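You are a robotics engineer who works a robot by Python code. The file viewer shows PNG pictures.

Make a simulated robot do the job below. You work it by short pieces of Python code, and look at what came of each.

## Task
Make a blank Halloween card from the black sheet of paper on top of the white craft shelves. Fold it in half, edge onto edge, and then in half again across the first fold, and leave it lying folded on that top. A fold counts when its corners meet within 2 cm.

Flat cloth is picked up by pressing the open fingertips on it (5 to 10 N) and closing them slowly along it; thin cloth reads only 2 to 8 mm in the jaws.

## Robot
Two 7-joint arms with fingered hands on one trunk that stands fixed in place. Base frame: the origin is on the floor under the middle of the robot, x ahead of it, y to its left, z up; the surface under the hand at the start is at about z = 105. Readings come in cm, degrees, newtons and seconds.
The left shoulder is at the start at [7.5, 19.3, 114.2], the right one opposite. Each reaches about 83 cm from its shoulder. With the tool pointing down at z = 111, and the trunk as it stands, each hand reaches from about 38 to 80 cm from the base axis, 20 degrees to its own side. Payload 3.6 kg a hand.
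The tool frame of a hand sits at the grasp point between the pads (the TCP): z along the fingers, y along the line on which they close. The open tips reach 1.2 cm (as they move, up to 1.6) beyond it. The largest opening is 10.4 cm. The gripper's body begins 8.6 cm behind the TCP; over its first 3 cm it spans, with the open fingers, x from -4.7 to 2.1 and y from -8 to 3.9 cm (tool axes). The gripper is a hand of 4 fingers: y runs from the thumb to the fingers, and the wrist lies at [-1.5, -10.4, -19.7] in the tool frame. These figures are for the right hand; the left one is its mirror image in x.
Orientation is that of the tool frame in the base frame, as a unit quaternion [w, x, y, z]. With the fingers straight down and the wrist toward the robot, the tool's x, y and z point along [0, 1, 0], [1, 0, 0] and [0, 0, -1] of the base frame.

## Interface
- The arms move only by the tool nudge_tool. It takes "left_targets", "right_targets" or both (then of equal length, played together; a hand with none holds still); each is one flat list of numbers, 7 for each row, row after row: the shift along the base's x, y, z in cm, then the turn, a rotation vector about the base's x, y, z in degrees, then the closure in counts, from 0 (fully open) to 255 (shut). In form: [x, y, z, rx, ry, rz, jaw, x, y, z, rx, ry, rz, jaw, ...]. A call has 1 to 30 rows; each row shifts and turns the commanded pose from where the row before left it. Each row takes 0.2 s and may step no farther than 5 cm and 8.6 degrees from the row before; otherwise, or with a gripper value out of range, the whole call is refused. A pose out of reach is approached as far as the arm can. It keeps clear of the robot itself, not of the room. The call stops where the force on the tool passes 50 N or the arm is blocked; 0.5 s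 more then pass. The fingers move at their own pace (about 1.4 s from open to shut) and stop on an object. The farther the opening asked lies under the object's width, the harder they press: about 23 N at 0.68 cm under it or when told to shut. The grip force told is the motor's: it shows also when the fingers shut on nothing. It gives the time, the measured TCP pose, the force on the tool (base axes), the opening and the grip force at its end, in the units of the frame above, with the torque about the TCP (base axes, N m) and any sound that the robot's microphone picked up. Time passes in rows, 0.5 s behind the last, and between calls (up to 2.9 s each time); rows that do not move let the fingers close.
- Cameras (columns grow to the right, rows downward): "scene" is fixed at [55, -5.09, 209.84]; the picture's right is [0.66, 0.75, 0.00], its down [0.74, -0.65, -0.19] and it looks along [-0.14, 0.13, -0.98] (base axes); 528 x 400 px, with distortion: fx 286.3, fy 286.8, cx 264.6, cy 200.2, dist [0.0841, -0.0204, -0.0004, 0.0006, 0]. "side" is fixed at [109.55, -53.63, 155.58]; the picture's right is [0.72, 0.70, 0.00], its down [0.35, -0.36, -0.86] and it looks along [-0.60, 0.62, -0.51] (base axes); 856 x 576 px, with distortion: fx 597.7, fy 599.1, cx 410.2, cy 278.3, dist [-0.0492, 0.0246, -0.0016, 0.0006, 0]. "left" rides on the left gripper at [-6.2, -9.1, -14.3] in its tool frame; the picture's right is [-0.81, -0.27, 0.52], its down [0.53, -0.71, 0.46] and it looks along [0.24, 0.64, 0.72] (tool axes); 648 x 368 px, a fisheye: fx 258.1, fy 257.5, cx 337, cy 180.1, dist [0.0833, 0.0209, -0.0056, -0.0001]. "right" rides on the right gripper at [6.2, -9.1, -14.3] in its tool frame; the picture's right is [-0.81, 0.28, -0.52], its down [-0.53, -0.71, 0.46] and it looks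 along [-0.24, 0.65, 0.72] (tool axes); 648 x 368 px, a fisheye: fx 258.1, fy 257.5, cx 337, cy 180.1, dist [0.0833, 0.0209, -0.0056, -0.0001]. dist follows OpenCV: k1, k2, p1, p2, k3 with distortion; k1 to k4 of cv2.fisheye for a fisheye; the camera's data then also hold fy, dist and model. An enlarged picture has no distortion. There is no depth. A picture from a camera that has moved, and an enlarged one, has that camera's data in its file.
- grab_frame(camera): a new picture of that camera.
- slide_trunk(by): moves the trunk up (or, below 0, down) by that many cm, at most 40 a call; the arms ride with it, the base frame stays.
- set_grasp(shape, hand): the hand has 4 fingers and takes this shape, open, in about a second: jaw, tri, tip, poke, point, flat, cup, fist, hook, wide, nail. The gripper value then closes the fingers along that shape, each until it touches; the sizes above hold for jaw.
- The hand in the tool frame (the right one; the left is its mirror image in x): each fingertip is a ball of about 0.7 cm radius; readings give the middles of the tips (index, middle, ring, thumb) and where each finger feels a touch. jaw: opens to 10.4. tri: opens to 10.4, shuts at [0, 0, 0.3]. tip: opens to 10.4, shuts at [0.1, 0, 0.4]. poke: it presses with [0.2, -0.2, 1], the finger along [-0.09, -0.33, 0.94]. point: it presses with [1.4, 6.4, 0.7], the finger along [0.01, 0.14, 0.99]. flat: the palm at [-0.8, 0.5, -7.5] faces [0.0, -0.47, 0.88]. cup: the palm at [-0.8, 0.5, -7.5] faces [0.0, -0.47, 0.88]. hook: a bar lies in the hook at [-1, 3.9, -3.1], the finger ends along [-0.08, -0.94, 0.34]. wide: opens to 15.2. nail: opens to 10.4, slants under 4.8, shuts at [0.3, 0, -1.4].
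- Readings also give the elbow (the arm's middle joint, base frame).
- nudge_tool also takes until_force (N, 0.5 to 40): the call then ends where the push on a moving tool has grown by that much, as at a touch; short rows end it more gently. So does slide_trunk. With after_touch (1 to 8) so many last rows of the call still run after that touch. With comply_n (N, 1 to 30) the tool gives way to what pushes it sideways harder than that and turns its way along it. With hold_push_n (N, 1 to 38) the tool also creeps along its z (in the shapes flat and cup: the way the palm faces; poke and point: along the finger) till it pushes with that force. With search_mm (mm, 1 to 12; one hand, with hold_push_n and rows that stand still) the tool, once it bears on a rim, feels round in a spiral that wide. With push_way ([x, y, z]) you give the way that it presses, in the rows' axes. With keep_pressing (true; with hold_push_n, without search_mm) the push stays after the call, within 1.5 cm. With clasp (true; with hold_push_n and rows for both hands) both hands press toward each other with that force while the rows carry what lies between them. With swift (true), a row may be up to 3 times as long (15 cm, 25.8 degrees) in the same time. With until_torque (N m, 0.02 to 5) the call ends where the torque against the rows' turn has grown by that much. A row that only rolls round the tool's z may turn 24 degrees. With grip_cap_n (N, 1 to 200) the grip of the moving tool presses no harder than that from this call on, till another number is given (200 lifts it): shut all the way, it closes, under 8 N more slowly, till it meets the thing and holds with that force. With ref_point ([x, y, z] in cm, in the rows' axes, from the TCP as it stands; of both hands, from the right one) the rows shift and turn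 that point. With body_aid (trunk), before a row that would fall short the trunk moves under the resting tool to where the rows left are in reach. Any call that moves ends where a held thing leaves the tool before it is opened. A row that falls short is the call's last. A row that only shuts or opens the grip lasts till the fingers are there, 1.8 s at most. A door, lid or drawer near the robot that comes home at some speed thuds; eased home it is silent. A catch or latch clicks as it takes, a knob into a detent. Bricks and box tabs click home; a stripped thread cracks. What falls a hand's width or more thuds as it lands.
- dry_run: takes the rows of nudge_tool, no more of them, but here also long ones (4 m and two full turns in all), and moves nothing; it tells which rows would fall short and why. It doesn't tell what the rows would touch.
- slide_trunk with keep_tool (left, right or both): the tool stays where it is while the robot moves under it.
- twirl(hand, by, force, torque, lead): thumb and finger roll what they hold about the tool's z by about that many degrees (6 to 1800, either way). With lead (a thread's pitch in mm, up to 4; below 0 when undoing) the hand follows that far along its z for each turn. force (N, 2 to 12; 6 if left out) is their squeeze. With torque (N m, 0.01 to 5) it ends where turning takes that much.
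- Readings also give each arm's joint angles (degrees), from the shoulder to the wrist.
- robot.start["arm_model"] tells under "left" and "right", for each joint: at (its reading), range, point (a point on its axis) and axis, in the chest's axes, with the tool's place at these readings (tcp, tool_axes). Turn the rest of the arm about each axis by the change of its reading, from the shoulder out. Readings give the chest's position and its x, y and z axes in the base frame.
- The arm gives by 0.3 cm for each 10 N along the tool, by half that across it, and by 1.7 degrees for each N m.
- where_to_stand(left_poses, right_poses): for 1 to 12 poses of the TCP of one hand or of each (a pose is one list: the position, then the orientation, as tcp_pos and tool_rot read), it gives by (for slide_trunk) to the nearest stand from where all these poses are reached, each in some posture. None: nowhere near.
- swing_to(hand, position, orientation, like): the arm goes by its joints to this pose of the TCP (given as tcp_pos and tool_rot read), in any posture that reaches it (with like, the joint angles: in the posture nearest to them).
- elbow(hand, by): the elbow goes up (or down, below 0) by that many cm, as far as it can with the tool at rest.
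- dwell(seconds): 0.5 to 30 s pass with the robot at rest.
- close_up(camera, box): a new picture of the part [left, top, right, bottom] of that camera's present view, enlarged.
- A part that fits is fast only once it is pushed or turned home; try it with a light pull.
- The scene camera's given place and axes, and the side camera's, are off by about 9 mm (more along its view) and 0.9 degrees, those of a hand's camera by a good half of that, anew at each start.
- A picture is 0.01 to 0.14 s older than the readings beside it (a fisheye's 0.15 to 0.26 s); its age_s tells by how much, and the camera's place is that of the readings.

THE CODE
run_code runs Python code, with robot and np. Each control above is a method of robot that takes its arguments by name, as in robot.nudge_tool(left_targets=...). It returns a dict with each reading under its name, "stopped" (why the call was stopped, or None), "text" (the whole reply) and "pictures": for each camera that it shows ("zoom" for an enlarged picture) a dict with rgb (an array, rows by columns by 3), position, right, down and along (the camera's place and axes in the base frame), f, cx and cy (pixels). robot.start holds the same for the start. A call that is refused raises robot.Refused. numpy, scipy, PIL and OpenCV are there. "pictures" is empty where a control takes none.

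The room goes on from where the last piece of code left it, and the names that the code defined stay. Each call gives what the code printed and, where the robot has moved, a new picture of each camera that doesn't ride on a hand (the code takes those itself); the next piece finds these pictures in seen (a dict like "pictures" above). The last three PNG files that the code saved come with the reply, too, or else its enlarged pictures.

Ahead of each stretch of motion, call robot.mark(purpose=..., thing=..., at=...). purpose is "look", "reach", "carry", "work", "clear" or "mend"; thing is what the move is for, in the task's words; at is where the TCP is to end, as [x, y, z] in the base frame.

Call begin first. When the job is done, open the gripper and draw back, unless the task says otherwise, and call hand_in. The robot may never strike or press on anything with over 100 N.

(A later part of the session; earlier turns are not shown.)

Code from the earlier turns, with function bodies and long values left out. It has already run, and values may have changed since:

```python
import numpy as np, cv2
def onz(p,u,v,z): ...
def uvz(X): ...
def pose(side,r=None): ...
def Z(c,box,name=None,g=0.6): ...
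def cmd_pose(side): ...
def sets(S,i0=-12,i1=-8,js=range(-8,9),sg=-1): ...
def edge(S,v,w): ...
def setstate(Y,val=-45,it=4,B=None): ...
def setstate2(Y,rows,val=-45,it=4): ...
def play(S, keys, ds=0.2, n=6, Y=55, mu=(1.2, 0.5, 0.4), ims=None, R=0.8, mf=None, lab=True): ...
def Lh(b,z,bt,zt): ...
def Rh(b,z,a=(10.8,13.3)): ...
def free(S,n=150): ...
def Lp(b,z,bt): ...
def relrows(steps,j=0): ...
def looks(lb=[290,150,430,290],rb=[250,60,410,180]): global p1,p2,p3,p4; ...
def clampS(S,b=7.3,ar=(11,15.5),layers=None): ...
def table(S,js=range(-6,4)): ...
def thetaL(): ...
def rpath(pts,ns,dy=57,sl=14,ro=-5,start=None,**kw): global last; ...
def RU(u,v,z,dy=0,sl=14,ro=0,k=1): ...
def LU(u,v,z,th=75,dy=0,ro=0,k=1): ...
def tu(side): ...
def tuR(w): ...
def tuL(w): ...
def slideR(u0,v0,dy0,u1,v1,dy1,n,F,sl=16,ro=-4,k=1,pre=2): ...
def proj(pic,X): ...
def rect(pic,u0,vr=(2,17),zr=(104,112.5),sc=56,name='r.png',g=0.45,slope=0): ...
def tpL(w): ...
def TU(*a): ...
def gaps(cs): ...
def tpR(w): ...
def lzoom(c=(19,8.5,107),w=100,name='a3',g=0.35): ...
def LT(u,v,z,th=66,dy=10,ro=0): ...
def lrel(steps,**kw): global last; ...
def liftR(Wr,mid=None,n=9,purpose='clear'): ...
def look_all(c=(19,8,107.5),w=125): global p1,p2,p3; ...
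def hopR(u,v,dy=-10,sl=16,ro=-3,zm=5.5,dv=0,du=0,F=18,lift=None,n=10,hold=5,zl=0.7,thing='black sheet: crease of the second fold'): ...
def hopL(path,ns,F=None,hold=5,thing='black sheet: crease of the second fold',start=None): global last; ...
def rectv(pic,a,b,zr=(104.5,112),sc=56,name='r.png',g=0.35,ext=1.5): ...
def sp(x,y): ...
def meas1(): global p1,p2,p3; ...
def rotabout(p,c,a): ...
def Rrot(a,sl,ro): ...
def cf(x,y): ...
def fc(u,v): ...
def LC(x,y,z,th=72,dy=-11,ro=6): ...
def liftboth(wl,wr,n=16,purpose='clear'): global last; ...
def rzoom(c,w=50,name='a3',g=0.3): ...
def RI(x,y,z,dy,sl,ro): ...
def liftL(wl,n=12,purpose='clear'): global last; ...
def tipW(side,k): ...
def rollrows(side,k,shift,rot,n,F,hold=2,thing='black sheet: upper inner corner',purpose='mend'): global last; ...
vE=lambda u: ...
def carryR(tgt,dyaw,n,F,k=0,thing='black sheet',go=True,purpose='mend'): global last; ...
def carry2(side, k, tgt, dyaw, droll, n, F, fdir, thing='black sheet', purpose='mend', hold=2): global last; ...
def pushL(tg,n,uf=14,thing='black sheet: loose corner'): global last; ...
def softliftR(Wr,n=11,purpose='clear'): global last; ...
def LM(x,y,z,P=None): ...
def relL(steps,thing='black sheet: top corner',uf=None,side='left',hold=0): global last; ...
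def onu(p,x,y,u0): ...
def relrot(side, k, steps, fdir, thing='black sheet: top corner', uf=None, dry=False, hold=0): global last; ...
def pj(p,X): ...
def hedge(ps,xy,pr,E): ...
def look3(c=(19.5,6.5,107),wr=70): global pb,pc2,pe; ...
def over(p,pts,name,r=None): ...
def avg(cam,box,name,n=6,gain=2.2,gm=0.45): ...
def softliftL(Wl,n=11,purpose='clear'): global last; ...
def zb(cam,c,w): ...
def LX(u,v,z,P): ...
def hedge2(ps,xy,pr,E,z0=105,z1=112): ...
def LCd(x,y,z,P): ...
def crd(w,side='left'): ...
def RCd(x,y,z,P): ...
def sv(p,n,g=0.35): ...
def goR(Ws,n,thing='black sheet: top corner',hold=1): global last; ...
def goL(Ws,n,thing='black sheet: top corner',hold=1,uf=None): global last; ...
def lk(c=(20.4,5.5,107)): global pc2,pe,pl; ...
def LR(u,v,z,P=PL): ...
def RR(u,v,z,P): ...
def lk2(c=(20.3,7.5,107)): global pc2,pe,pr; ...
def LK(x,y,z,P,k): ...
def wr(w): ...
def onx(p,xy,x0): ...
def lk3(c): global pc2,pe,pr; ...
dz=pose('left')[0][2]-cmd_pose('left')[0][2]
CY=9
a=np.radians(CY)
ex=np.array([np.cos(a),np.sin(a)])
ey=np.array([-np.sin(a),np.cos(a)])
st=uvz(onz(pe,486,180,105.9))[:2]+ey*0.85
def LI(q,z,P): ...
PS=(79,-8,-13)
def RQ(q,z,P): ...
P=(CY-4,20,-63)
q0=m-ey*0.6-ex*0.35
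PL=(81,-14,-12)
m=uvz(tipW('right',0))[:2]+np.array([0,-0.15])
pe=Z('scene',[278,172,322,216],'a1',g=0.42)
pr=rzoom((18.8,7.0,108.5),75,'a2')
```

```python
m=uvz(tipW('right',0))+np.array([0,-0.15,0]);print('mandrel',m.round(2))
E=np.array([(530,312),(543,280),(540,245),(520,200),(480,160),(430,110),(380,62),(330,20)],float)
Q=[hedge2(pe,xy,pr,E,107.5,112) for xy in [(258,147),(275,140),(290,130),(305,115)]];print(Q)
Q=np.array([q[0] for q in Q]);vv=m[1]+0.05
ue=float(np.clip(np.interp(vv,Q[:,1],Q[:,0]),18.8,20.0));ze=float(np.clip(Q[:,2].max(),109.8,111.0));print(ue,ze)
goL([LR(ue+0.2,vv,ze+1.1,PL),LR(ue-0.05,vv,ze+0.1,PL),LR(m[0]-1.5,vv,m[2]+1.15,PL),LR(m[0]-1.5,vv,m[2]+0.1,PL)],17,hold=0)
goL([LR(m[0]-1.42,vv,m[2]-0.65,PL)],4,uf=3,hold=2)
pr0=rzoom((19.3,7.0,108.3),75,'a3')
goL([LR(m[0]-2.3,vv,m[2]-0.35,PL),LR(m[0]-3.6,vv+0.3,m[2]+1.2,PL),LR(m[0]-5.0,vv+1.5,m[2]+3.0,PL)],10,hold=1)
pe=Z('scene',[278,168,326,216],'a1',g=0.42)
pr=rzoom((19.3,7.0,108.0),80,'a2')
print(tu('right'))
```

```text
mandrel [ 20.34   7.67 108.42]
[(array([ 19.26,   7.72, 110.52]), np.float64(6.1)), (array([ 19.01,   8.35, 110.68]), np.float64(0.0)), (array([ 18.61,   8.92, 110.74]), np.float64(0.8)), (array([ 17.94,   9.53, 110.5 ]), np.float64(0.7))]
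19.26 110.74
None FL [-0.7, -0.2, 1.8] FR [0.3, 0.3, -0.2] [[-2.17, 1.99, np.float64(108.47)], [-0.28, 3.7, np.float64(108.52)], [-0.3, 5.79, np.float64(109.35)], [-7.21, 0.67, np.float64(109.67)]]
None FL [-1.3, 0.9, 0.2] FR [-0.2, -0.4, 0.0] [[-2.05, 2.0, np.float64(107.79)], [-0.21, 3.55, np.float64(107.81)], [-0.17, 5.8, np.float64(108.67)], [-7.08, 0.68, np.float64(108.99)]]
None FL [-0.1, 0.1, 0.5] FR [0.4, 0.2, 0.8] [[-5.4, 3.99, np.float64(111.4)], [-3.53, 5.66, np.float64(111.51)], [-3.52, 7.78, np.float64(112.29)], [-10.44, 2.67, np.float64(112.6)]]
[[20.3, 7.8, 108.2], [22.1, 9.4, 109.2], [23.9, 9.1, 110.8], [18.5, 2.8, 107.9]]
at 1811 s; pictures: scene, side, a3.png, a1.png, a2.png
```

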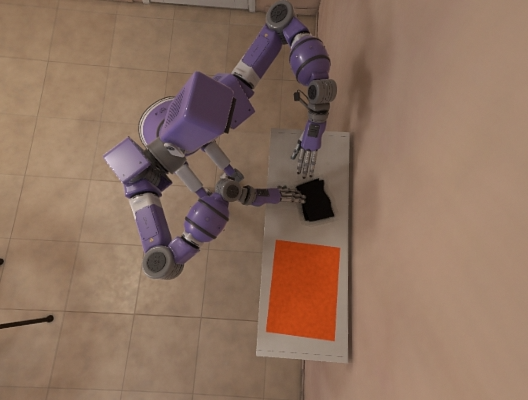

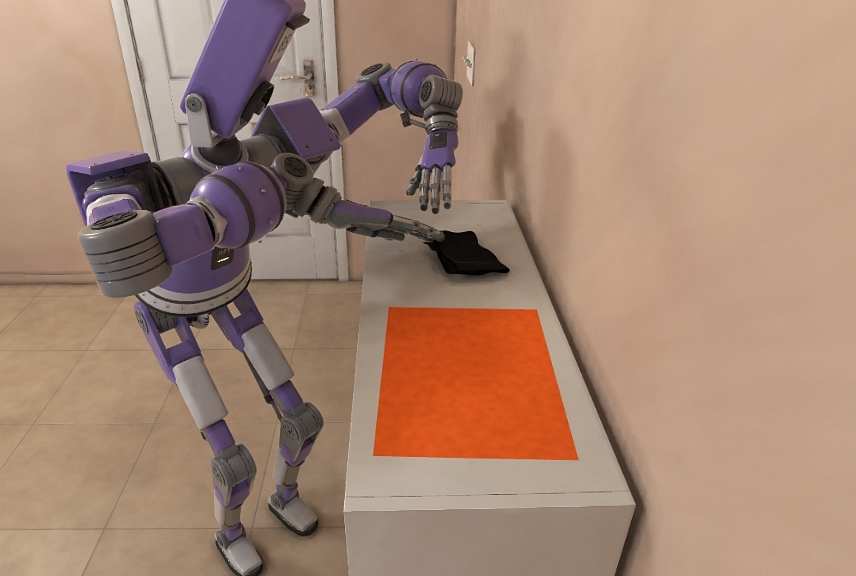

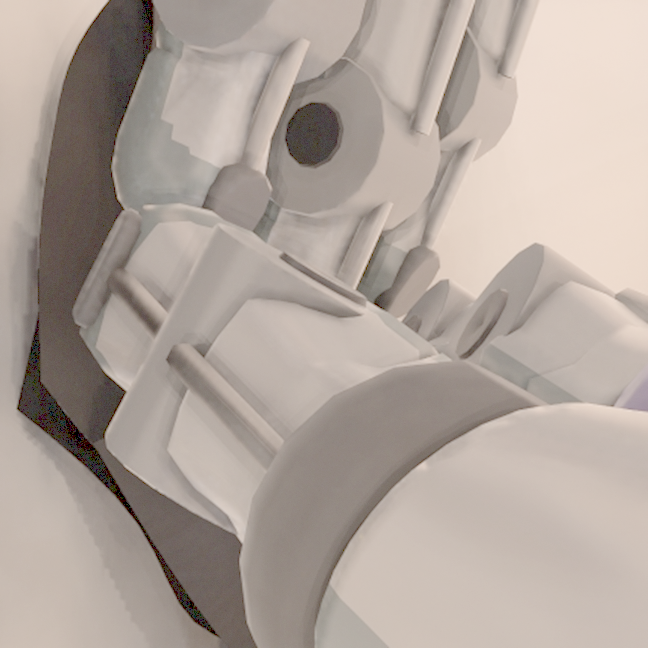

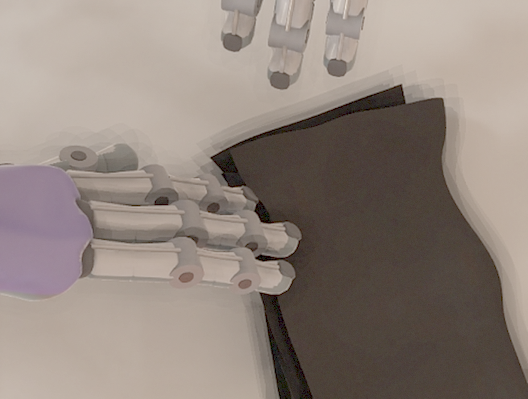

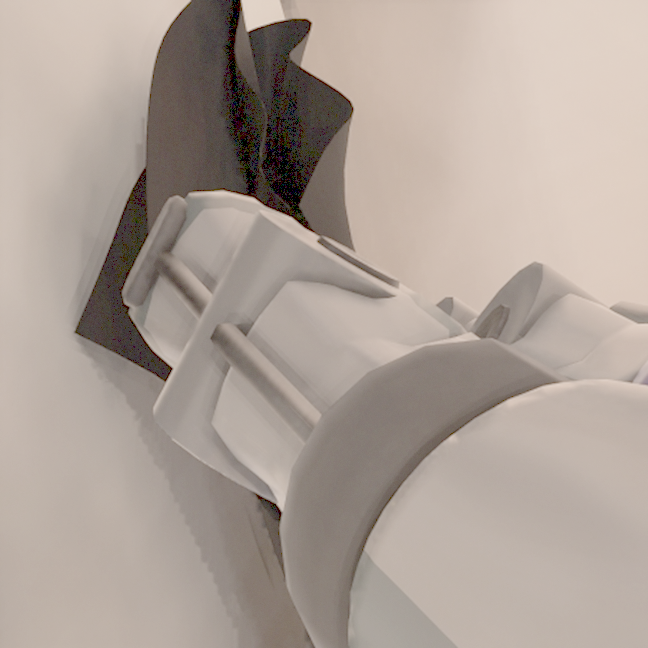

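```python
goR([RR(20.6,6.0,108.8,(8,14,-32)),RR(22.5,3.5,111.0,(6,15,-18)),RU(29.5,2.5,8.5,6,16,-3)],11,thing='black sheet',hold=0)
goL([LU(12.5,17,6.8,80,10)],8,thing='black sheet',hold=2)
robot.dwell(seconds=1.0)
pe=Z('scene',[282,168,322,208],'a1',g=0.42)
pr=rzoom((19.0,6.6,106.6),54,'a2')
pl=lzoom((19.0,7.0,106.6),60,'a3')
```

```text
None FR [-0.1, -0.5, 0.7] FL [-1.2, -0.6, -0.5] [[7.21, -4.39, np.float64(113.72)], [9.68, -3.47, np.float64(113.52)], [11.76, -4.35, np.float64(114.06)], [4.18, -8.64, np.float64(115.0)]]
None FL [-0.4, 0.2, 1.3] FR [0.2, -0.1, -1.3] [[-5.84, 11.12, np.float64(112.07)], [-4.81, 13.4, np.float64(111.81)], [-5.72, 15.45, np.float64(112.13)], [-10.0, 8.12, np.float64(113.59)]]
at 1816 s; pictures: scene, side, a1.png, a2.png, a3.png
```

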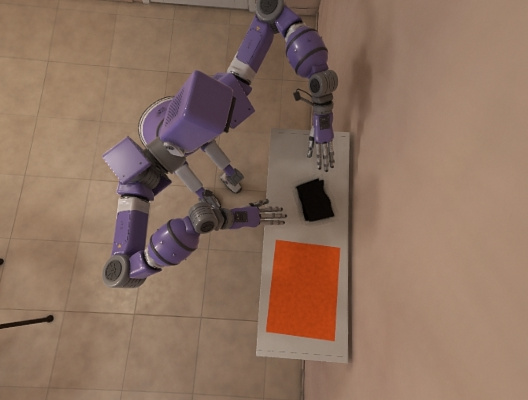

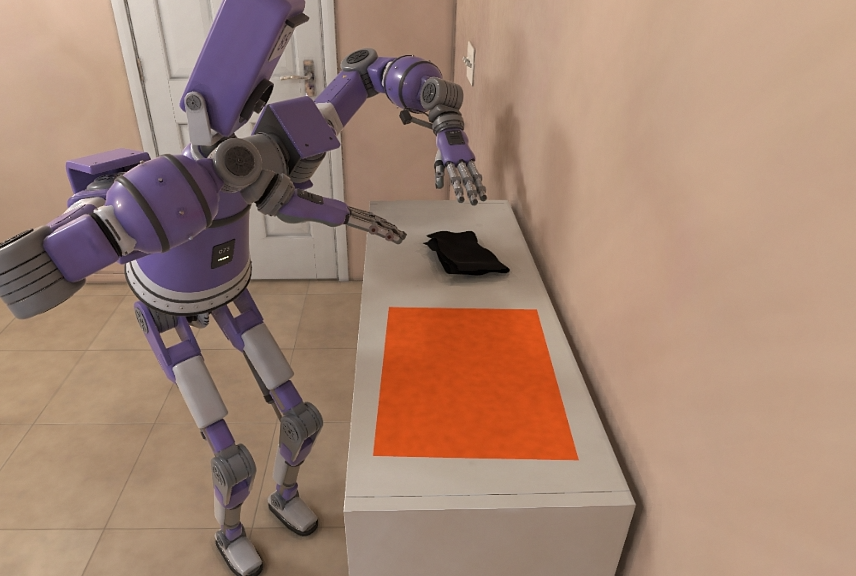

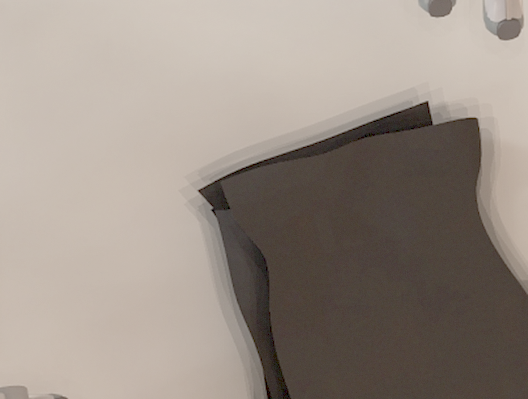

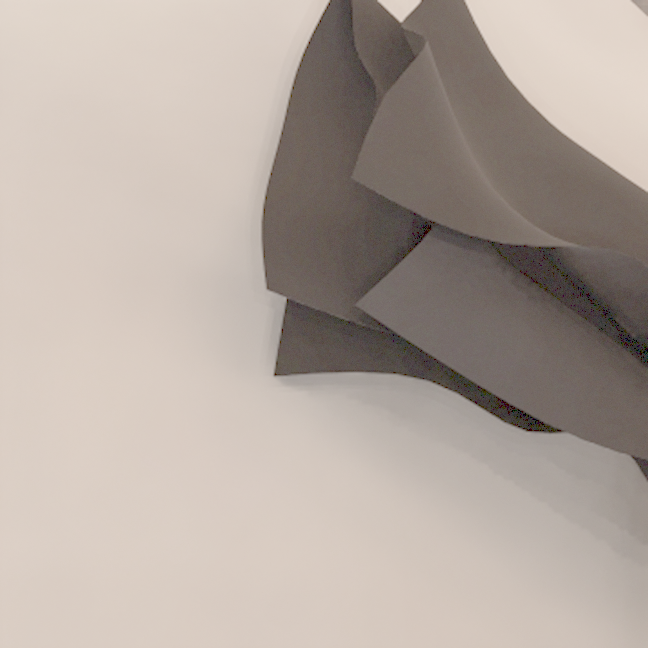

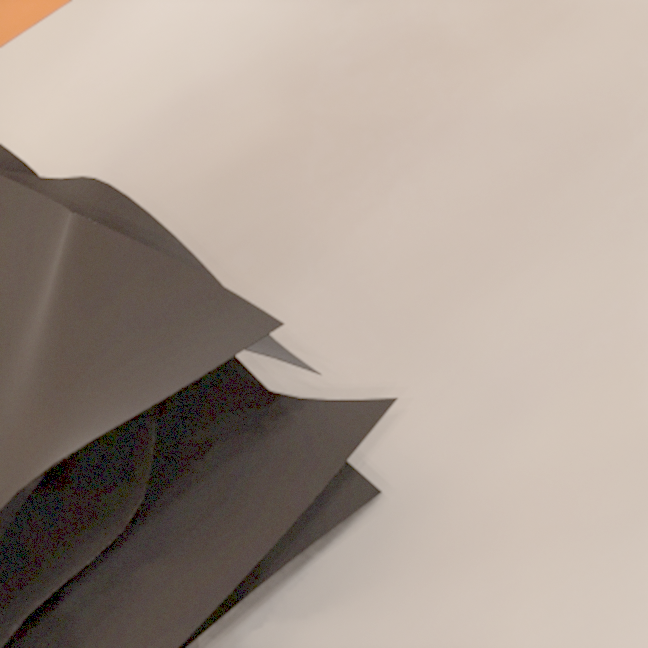

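```python
cs={'D':TU((pl,284,324),(pr,351,178)),'A':TU((pl,321,375),(pr,355,305)),'B':TU((pl,399,398),(pr,266,288)),'C':TU((pl,382,492),(pr,274,376))}
print(cs,gaps(cs));print('Dscene',TU((pe,220,181),(pr,351,178)),'Bscene',TU((pe,198,190),(pr,266,288)))
CO=np.array(cs['D'][0][:2]);a=uvz(onz(pe,430,125,106.7))[:2]-CO;CY=float(np.degrees(np.arctan2(-a[0],a[1])));print(CO,CY)
for k in cs: print(k,fc(*cs[k][0][:2]),cs[k][0][2])
E=np.array([(351,178),(395,205),(435,227),(500,243),(570,245),(610,250),(648,265)],float)
for xy in [(230,208),(245,232),(262,255),(270,280)]:
    X,e=hedge2(pe,xy,pr,E,105,110);print('Dfront',fc(*X[:2]),X[2],e)
E=np.array([(284,324),(235,355),(150,405),(70,455),(0,505)],float)
for xy in [(245,171),(275,162),(305,157)]:
    X,e=hedge2(pe,xy,pl,E,105,110);print('Dleft',fc(*X[:2]),X[2],e)
print('crease',[uvz(onz(pe,*xy,105.9)).round(2).tolist() for xy in [(478,119),(479,190),(490,240),(527,292)]],'Bedge',[fc(*uvz(onz(pe,*xy,105.6))[:2]).tolist() for xy in [(270,158),(350,128),(427,101)]])
pw=Z('scene',[280,165,352,237],'a1',g=0.5)
ps=Z('side',[415,215,525,295],'a2',g=0.42)
pr2=rzoom((23,9,106.5),110,'a3')
```

```text
{'D': (array([ 17.96,   7.21, 107.8 ]), array([0.18, 0.18])), 'A': (array([ 18.76,   7.17, 106.6 ]), array([0.19, 0.19])), 'B': (array([ 17.93,   6.54, 106.31]), array([0.21, 0.21])), 'C': (array([ 18.38,   7.2 , 105.1 ]), array([0.21, 0.21]))} {'DA': 1.44, 'DB': 1.63, 'DC': 2.73, 'AB': 1.08, 'AC': 1.55, 'BC': 1.45}
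Dscene (array([ 17.96,   7.38, 107.91]), array([0.05, 0.05])) Bscene (array([ 17.96,   6.74, 106.43]), array([0.04, 0.04]))
[17.96  7.21] 18.311133983125966
D [0. 0.] 107.8
A [ 0.75 -0.29] 106.6
B [-0.24 -0.63] 106.31
C [ 0.4  -0.14] 105.1
Dfront [1.07 0.2 ] 107.94 0.0
Dfront [2.13 0.38] 108.32 0.4
Dfront [3.19 0.61] 108.84 0.3
Dfront [4.13 0.6 ] 108.8 50.2
Dleft [-0.09  1.16] 107.86 0.7
Dleft [-0.06  2.26] 108.04 1.0
Dleft [0.08 3.34] 108.1 0.8
crease [[14.84, 17.09, 105.9], [17.53, 17.1, 105.9], [19.4, 17.48, 105.9], [21.3, 18.81, 105.9]] Bedge [[-0.73, 2.62], [-0.96, 5.8], [-1.11, 8.86]]
at 1816 s; pictures: a1.png, a2.png, a3.png
```

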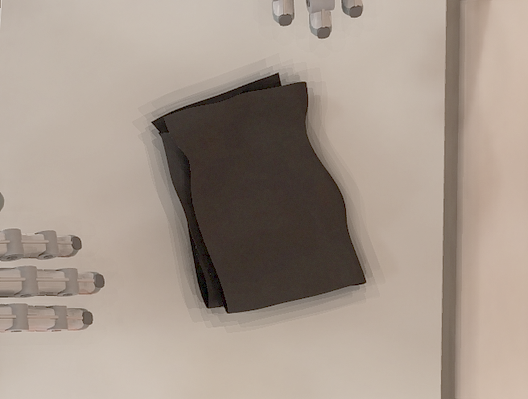

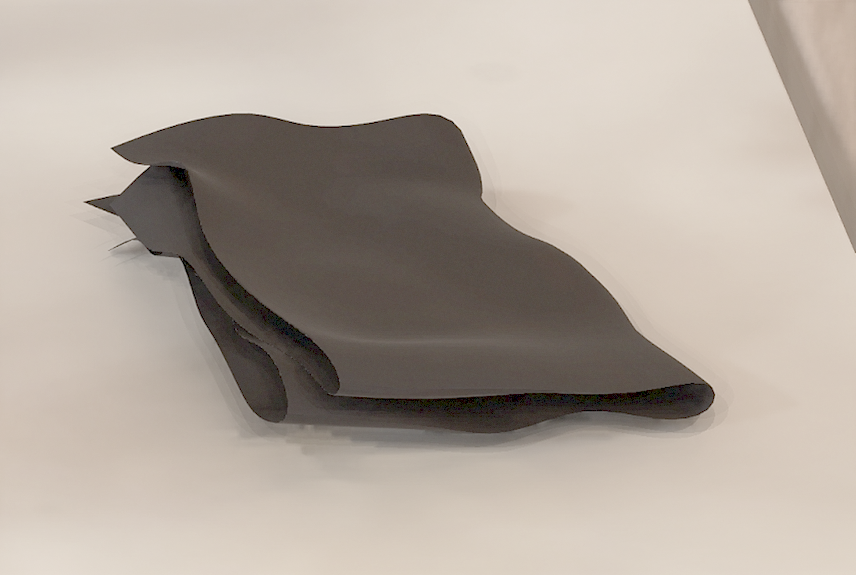

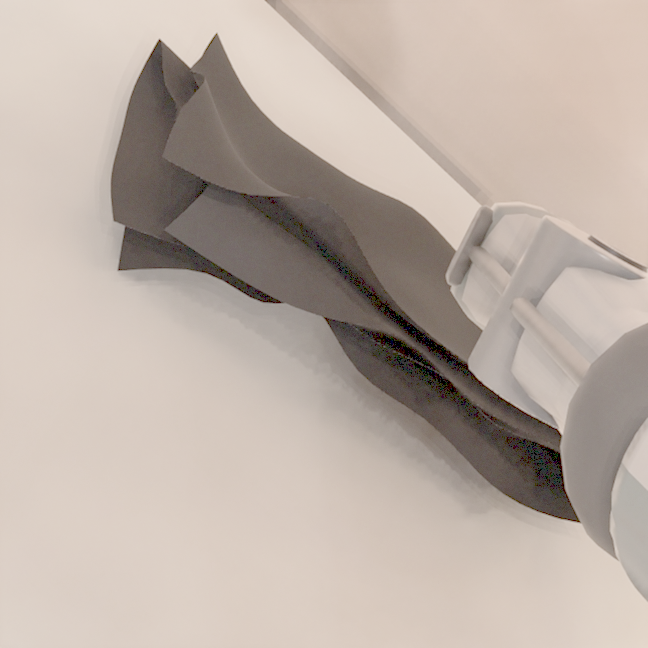

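```python
a=np.radians(CY);ex=np.array([np.cos(a),np.sin(a)]);ey=np.array([-np.sin(a),np.cos(a)])
st=cf(1.9,10.55);PS=(75,CY-32,-22)
w=LI(st,105.85,PS);print(tuL(w),wr(w))
P=(CY-6,21,-62);print(crd(RCd(1.9,1.3,106.95,P),'right'))
if wr(w)[1]<=22.8 and min(t[2] for t in tuL(w))>105.65:
    goL([LI(st+ey*0.6-ex*0.8,109.0,PS),LI(st+ey*0.5,106.6,PS),LI(st+ey*0.25,105.9,PS),LI(st,105.85,PS)],14,thing='black sheet: stop behind the crease',hold=0)
    goR([RCd(3.5,-2.0,111.0,(CY-6,19,-38)),RCd(1.95,-0.75,108.7,P),RCd(1.95,-0.55,107.0,P)],16,hold=0)
    goR([RCd(1.95,0.4,106.95,P),RCd(1.95,1.4,106.95,P)],8,hold=1)
    pe0=Z('scene',[284,168,324,208],'a3',g=0.42)
    PL=(81,CY-30,-14)
    goL([LI(st+ey*0.6,106.0,PS),LI(st+ey*0.8,108.0,PS),LCd(-1.5,7.5,111.2,PL),LCd(-2.2,2.0,110.8,PL)],15,hold=2)
pe=Z('scene',[284,168,324,208],'a1',g=0.42)
pr=rzoom((18.5,8.0,107.5),75,'a2')
pc2=Z('side',[408,212,470,254],'a3',g=0.4)
print(tu('right'), tu('left'))
```

```text
[[16.3, 18.0, 105.8], [17.9, 19.9, 106.3], [17.5, 22.0, 107.4], [11.3, 16.0, 106.2]] [ -6.1  21.4 119.6]
[[1.95, 1.44, 106.95], [3.32, 3.08, 108.45], [4.21, 2.82, 110.63], [0.01, -3.49, 106.41]]
None FL [0.4, -0.3, 0.4] FR [0.1, -0.2, 0.1] [[1.94, 10.78, np.float64(105.76)], [4.04, 12.06, np.float64(106.3)], [4.31, 14.06, np.float64(107.33)], [-3.37, 10.32, np.float64(106.2)]]
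None FR [-0.5, -0.1, 0.1] FL [-0.2, 0.1, 0.0] [[2.15, -0.3, np.float64(106.86)], [3.51, 1.3, np.float64(108.46)], [4.31, 1.08, np.float64(110.62)], [0.1, -5.24, np.float64(106.26)]]
None FR [0.2, -0.3, -0.6] FL [-0.8, 0.0, -1.1] [[2.03, 1.56, np.float64(106.96)], [3.36, 3.17, np.float64(108.57)], [4.16, 2.94, np.float64(110.74)], [0.04, -3.4, np.float64(106.32)]]
None FL [-0.1, -0.1, -0.1] FR [-1.0, -0.2, 0.4] [[-4.43, 0.62, np.float64(110.65)], [-2.36, 2.11, np.float64(110.79)], [-2.12, 4.2, np.float64(111.65)], [-9.61, -0.05, np.float64(111.63)]]
[[19.3, 9.4, 107.0], [20.2, 11.3, 108.5], [21.0, 11.3, 110.7], [19.1, 4.0, 106.3]] [[13.6, 6.4, 110.7], [15.1, 8.5, 110.8], [14.6, 10.5, 111.6], [8.9, 4.1, 111.6]]
at 1829 s; pictures: scene, side, a1.png, a2.png, a3.png
```

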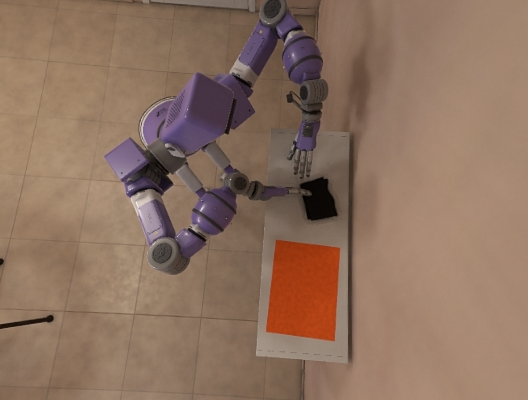

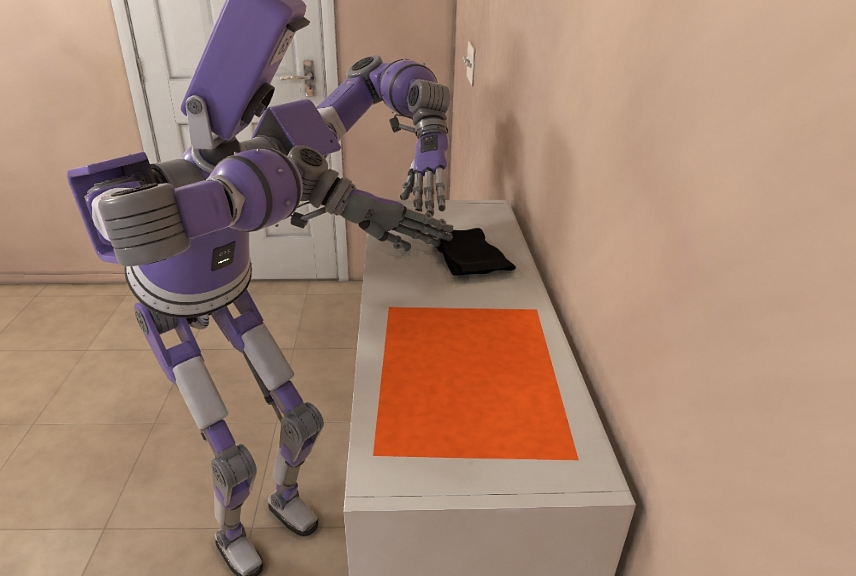

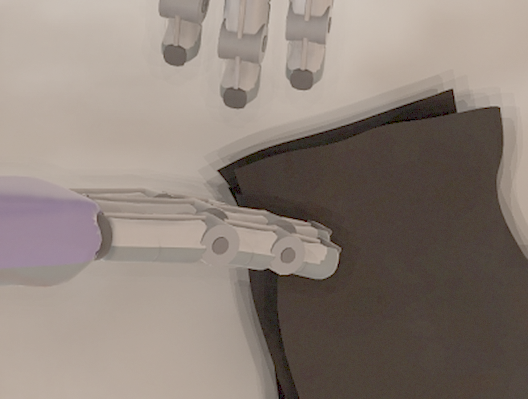

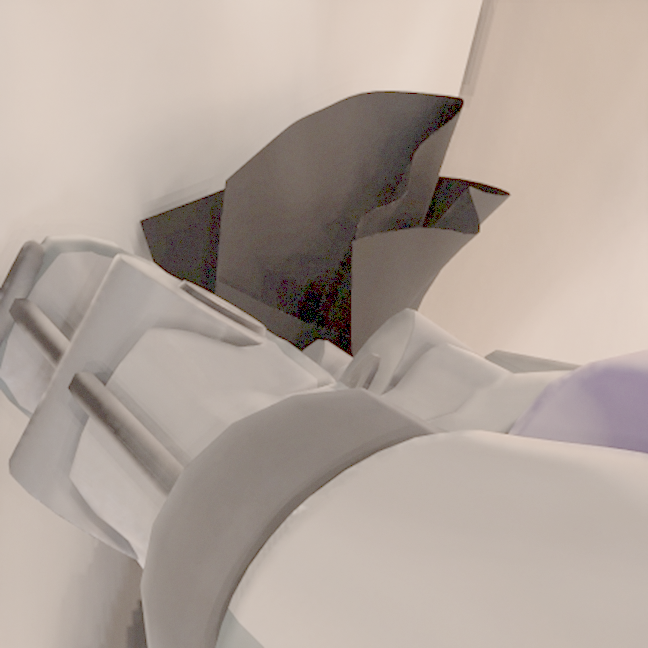

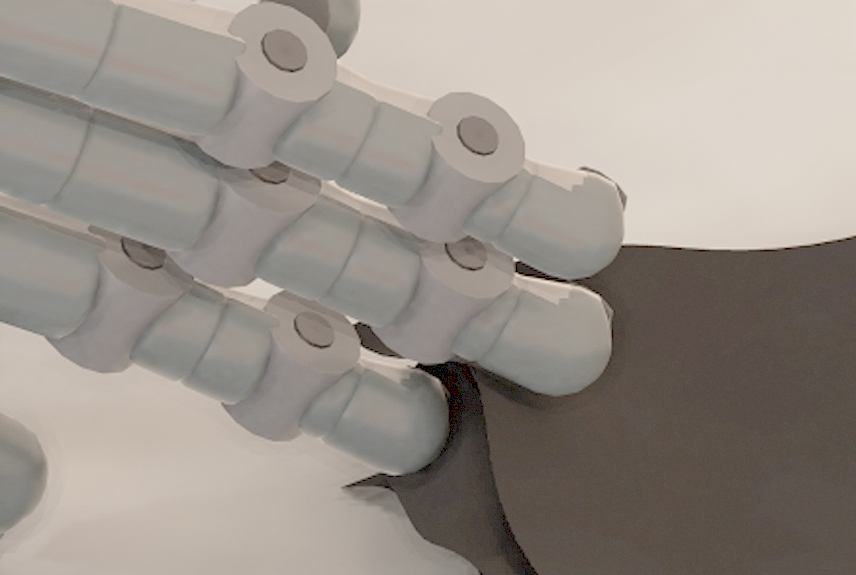

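```python
try:
    goR([RR(19.7,7.9,107.6,(12,21,-58)),RR(21.5,5.0,110.5,(8,18,-32)),RU(29.5,2.0,9,6,16,-3)],14,thing='black sheet')
except Exception as e: print('R',e)
try:
    goL([LU(12.0,17,7.5,80,10)],10,thing='black sheet',hold=2)
except Exception as e: print('L',e)
print(tu('right'),tu('left'))
pr=rzoom((18.6,8.0,106.6),54,'a2'); pl=lzoom((18.6,8.2,106.6),60,'a3')
```

```text
None FR [-0.4, -0.4, -0.3] FL [-0.7, -0.2, 0.6] [[6.86, -9.0, np.float64(114.47)], [9.37, -8.58, np.float64(114.12)], [11.28, -9.79, np.float64(114.67)], [3.11, -12.81, np.float64(115.59)]]
None FL [0.0, -0.7, 0.2] FR [0.4, -0.5, 0.9] [[-3.9, 9.06, np.float64(112.91)], [-2.54, 11.19, np.float64(112.53)], [-3.11, 13.36, np.float64(112.84)], [-8.48, 6.81, np.float64(114.39)]]
[[27.3, 0.8, 114.5], [29.5, 2.0, 114.2], [31.7, 1.5, 114.7], [24.9, -4.0, 115.6]] [[11.4, 14.6, 112.9], [12.0, 17.0, 112.5], [10.8, 18.9, 112.8], [7.8, 11.0, 114.4]]
at 1835 s; pictures: scene, side, a2.png, a3.png
```

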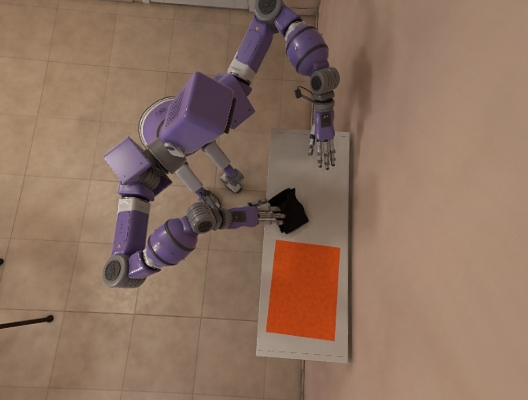

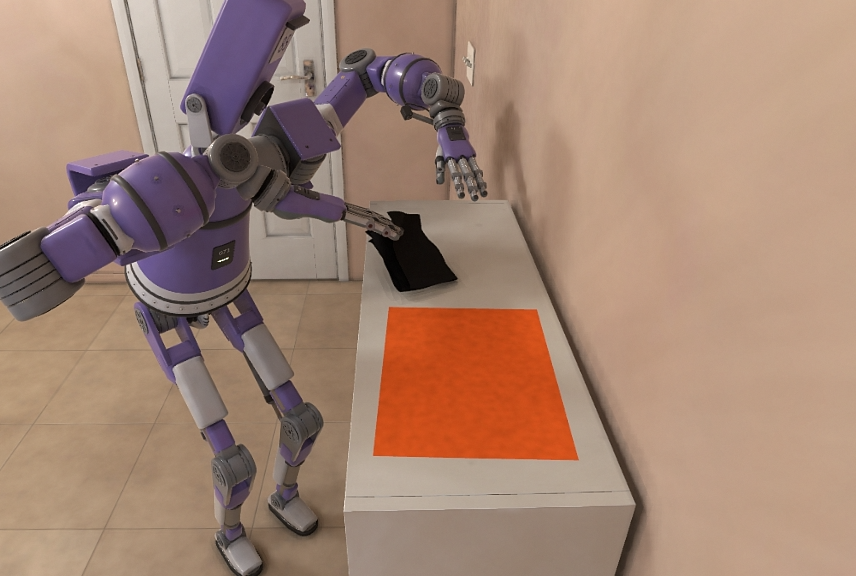

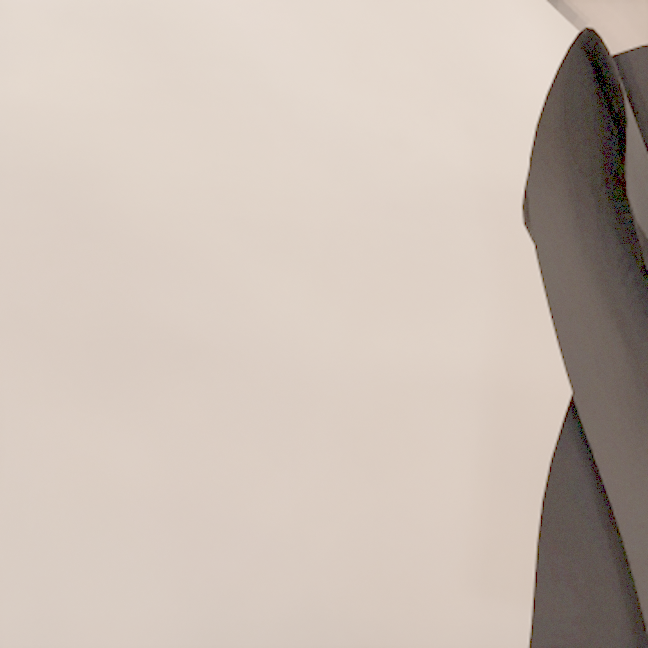

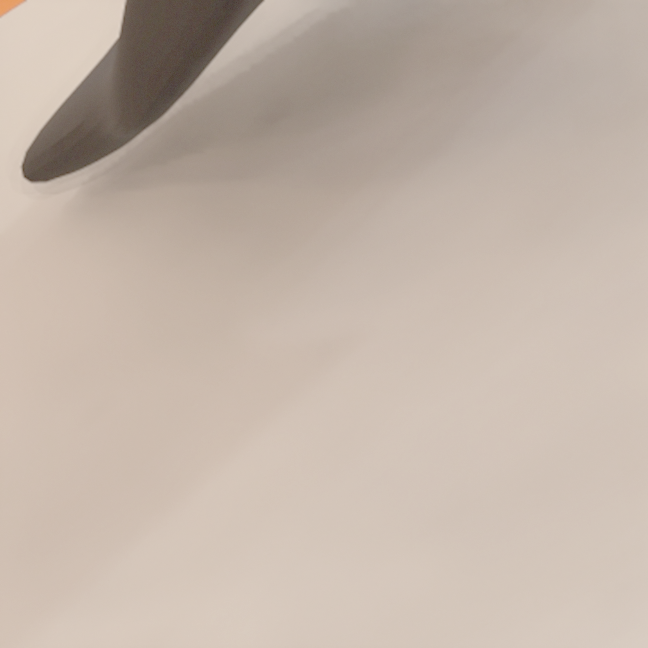

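```python
import inspect
def G(f,poses,n,purpose,**k):
    try:
        ps=inspect.signature(f).parameters
        for nm in ('purpose','purp','pur'):
            if nm in ps: k[nm]=purpose; break
        return f(poses,n,thing='black sheet',**k)
    except Exception as e: print('ERR',e)
G(goR,[RR(21.5,7.0,112.3,(7,17,-12)),RR(19.6,9.3,109.0,(10,20,-42)),RR(19.3,9.4,107.1,(12,21,-62))],20,'mend')
print(tu('right'))
G(goL,[LU(18.8,17.0,4.5,80,10)],8,'mend')
G(goL,[LU(18.8,17.0,0.6,80,10)],8,'mend',uf=3)
print(tu('left'))
G(goR,[RR(19.7,7.0,107.1,(12,21,-62)),RR(20.3,3.5,107.4,(12,21,-62)),RR(21.5,0.5,110.0,(10,20,-50)),RU(27.5,-1.0,9,6,16,-10)],24,'clear')
print(tu('right'))
G(goL,[LU(18.6,17.0,4.0,80,10),LU(12.0,17,8.0,80,10)],14,'clear',hold=3)
print(tu('left'))
from PIL import Image
try:
    pr=rzoom((19.5,8.5,106.4),100,'a2'); pl=lzoom((19.5,8.5,106.4),100,'a3')
except Exception as e: print(e)
try:
    z=robot.close_up(camera='scene',box=[250,160,350,260])['pictures']['zoom']['rgb']
    z2=robot.close_up(camera='side',box=[360,190,520,320])['pictures']['zoom']['rgb']
    a=Image.fromarray(((np.asarray(z)/255.)**0.6*255).astype('uint8')).resize((600,600)); b=Image.fromarray(((np.asarray(z2)/255.)**0.6*255).astype('uint8')).resize((738,600))
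    c=Image.new('RGB',(1338,600)); c.paste(a,(0,0)); c.paste(b,(600,0)); c.save('a4.png')
except Exception as e: print(e)
```

```text
None FR [-0.2, 0.7, -0.2] FL [-0.2, 0.1, 0.8] [[2.11, 2.05, np.float64(107.05)], [3.56, 3.52, np.float64(108.56)], [4.35, 3.29, np.float64(110.73)], [0.16, -3.01, np.float64(106.32)]]
[[19.3, 9.8, 107.0], [20.2, 11.7, 108.6], [21.1, 11.7, 110.7], [19.1, 4.4, 106.3]]
None FL [0.1, 0.8, -0.2] FR [0.1, 0.0, -1.2] [[2.56, 6.91, np.float64(109.87)], [3.92, 9.03, np.float64(109.49)], [3.35, 11.21, np.float64(109.79)], [-2.04, 4.67, np.float64(111.32)]]
None FL [0.2, -0.6, 0.4] FR [0.5, -0.2, 0.7] [[2.53, 6.91, np.float64(106.03)], [3.9, 9.04, np.float64(105.67)], [3.34, 11.21, np.float64(106.0)], [-2.08, 4.67, np.float64(107.46)]]
[[18.2, 14.6, 106.0], [18.8, 17.0, 105.7], [17.6, 18.9, 106.0], [14.5, 11.0, 107.5]]
None FR [0.5, -0.7, 0.0] FL [-0.8, -0.3, 0.3] [[4.11, -11.27, np.float64(114.05)], [6.63, -10.8, np.float64(113.98)], [8.49, -11.93, np.float64(114.77)], [0.35, -15.16, np.float64(114.85)]]
[[25.4, -2.2, 114.0], [27.6, -1.0, 114.0], [29.8, -1.5, 114.8], [23.1, -7.1, 114.9]]
None FL [0.2, 0.0, -0.5] FR [0.1, -0.9, 0.6] [[-4.08, 8.9, np.float64(113.43)], [-2.7, 11.02, np.float64(113.08)], [-3.24, 13.19, np.float64(113.4)], [-8.7, 6.69, np.float64(114.86)]]
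[[11.3, 14.4, 113.4], [11.9, 16.8, 113.1], [10.7, 18.7, 113.4], [7.6, 10.8, 114.9]]
at 1852 s; pictures: scene, side, a2.png, a3.png, a4.png
```

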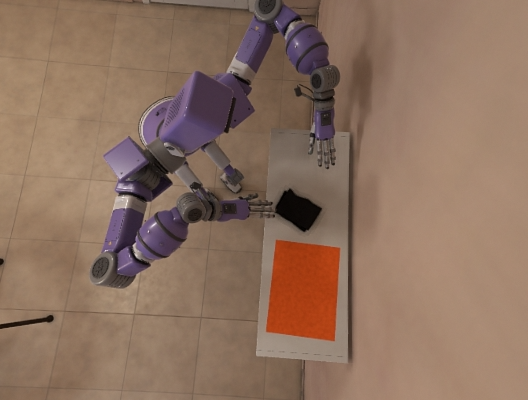

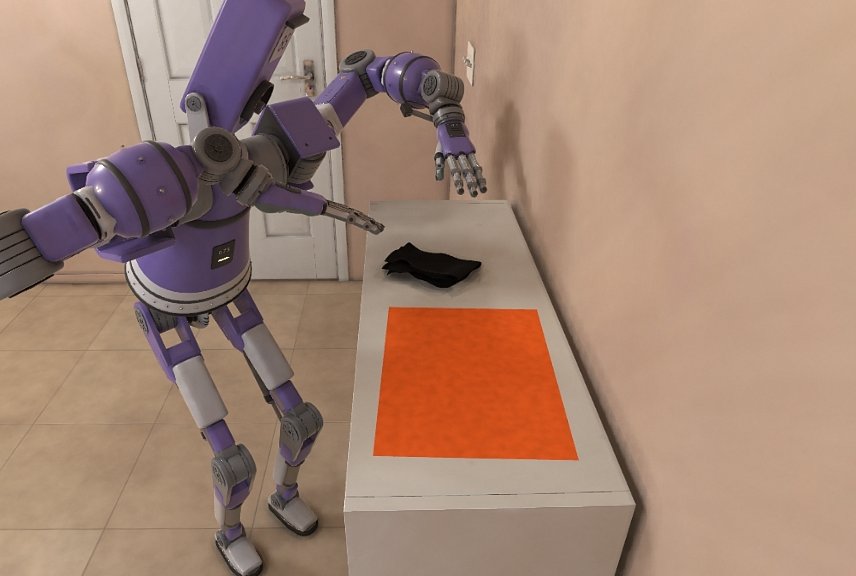

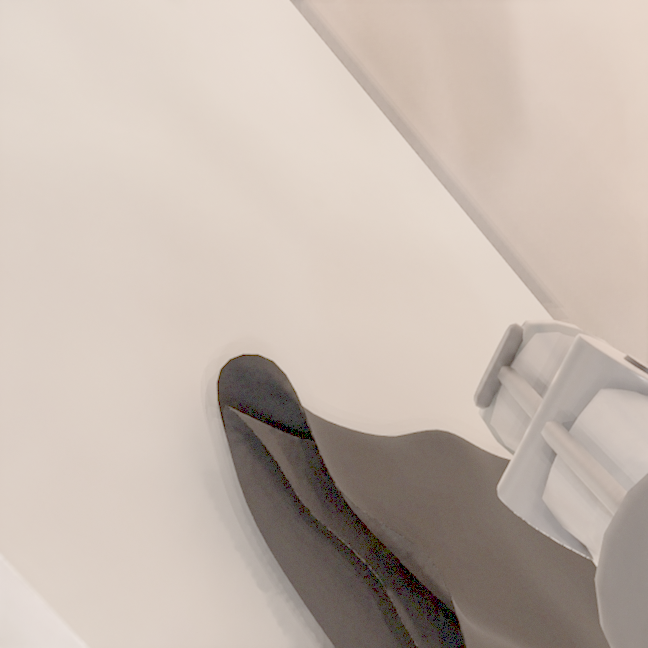

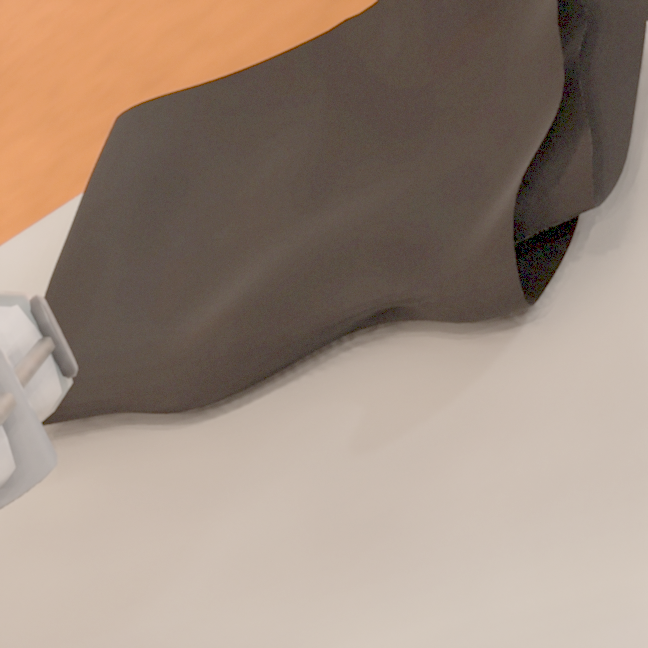

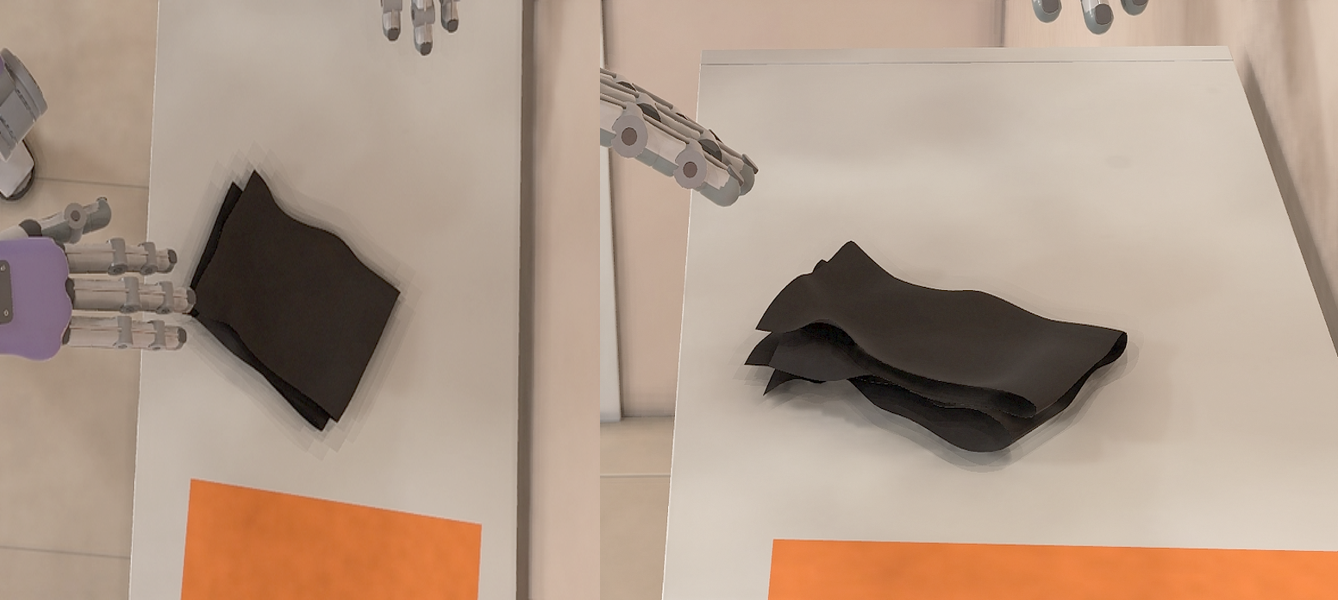

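Request:
hand_in()

```text
Handed in.
```

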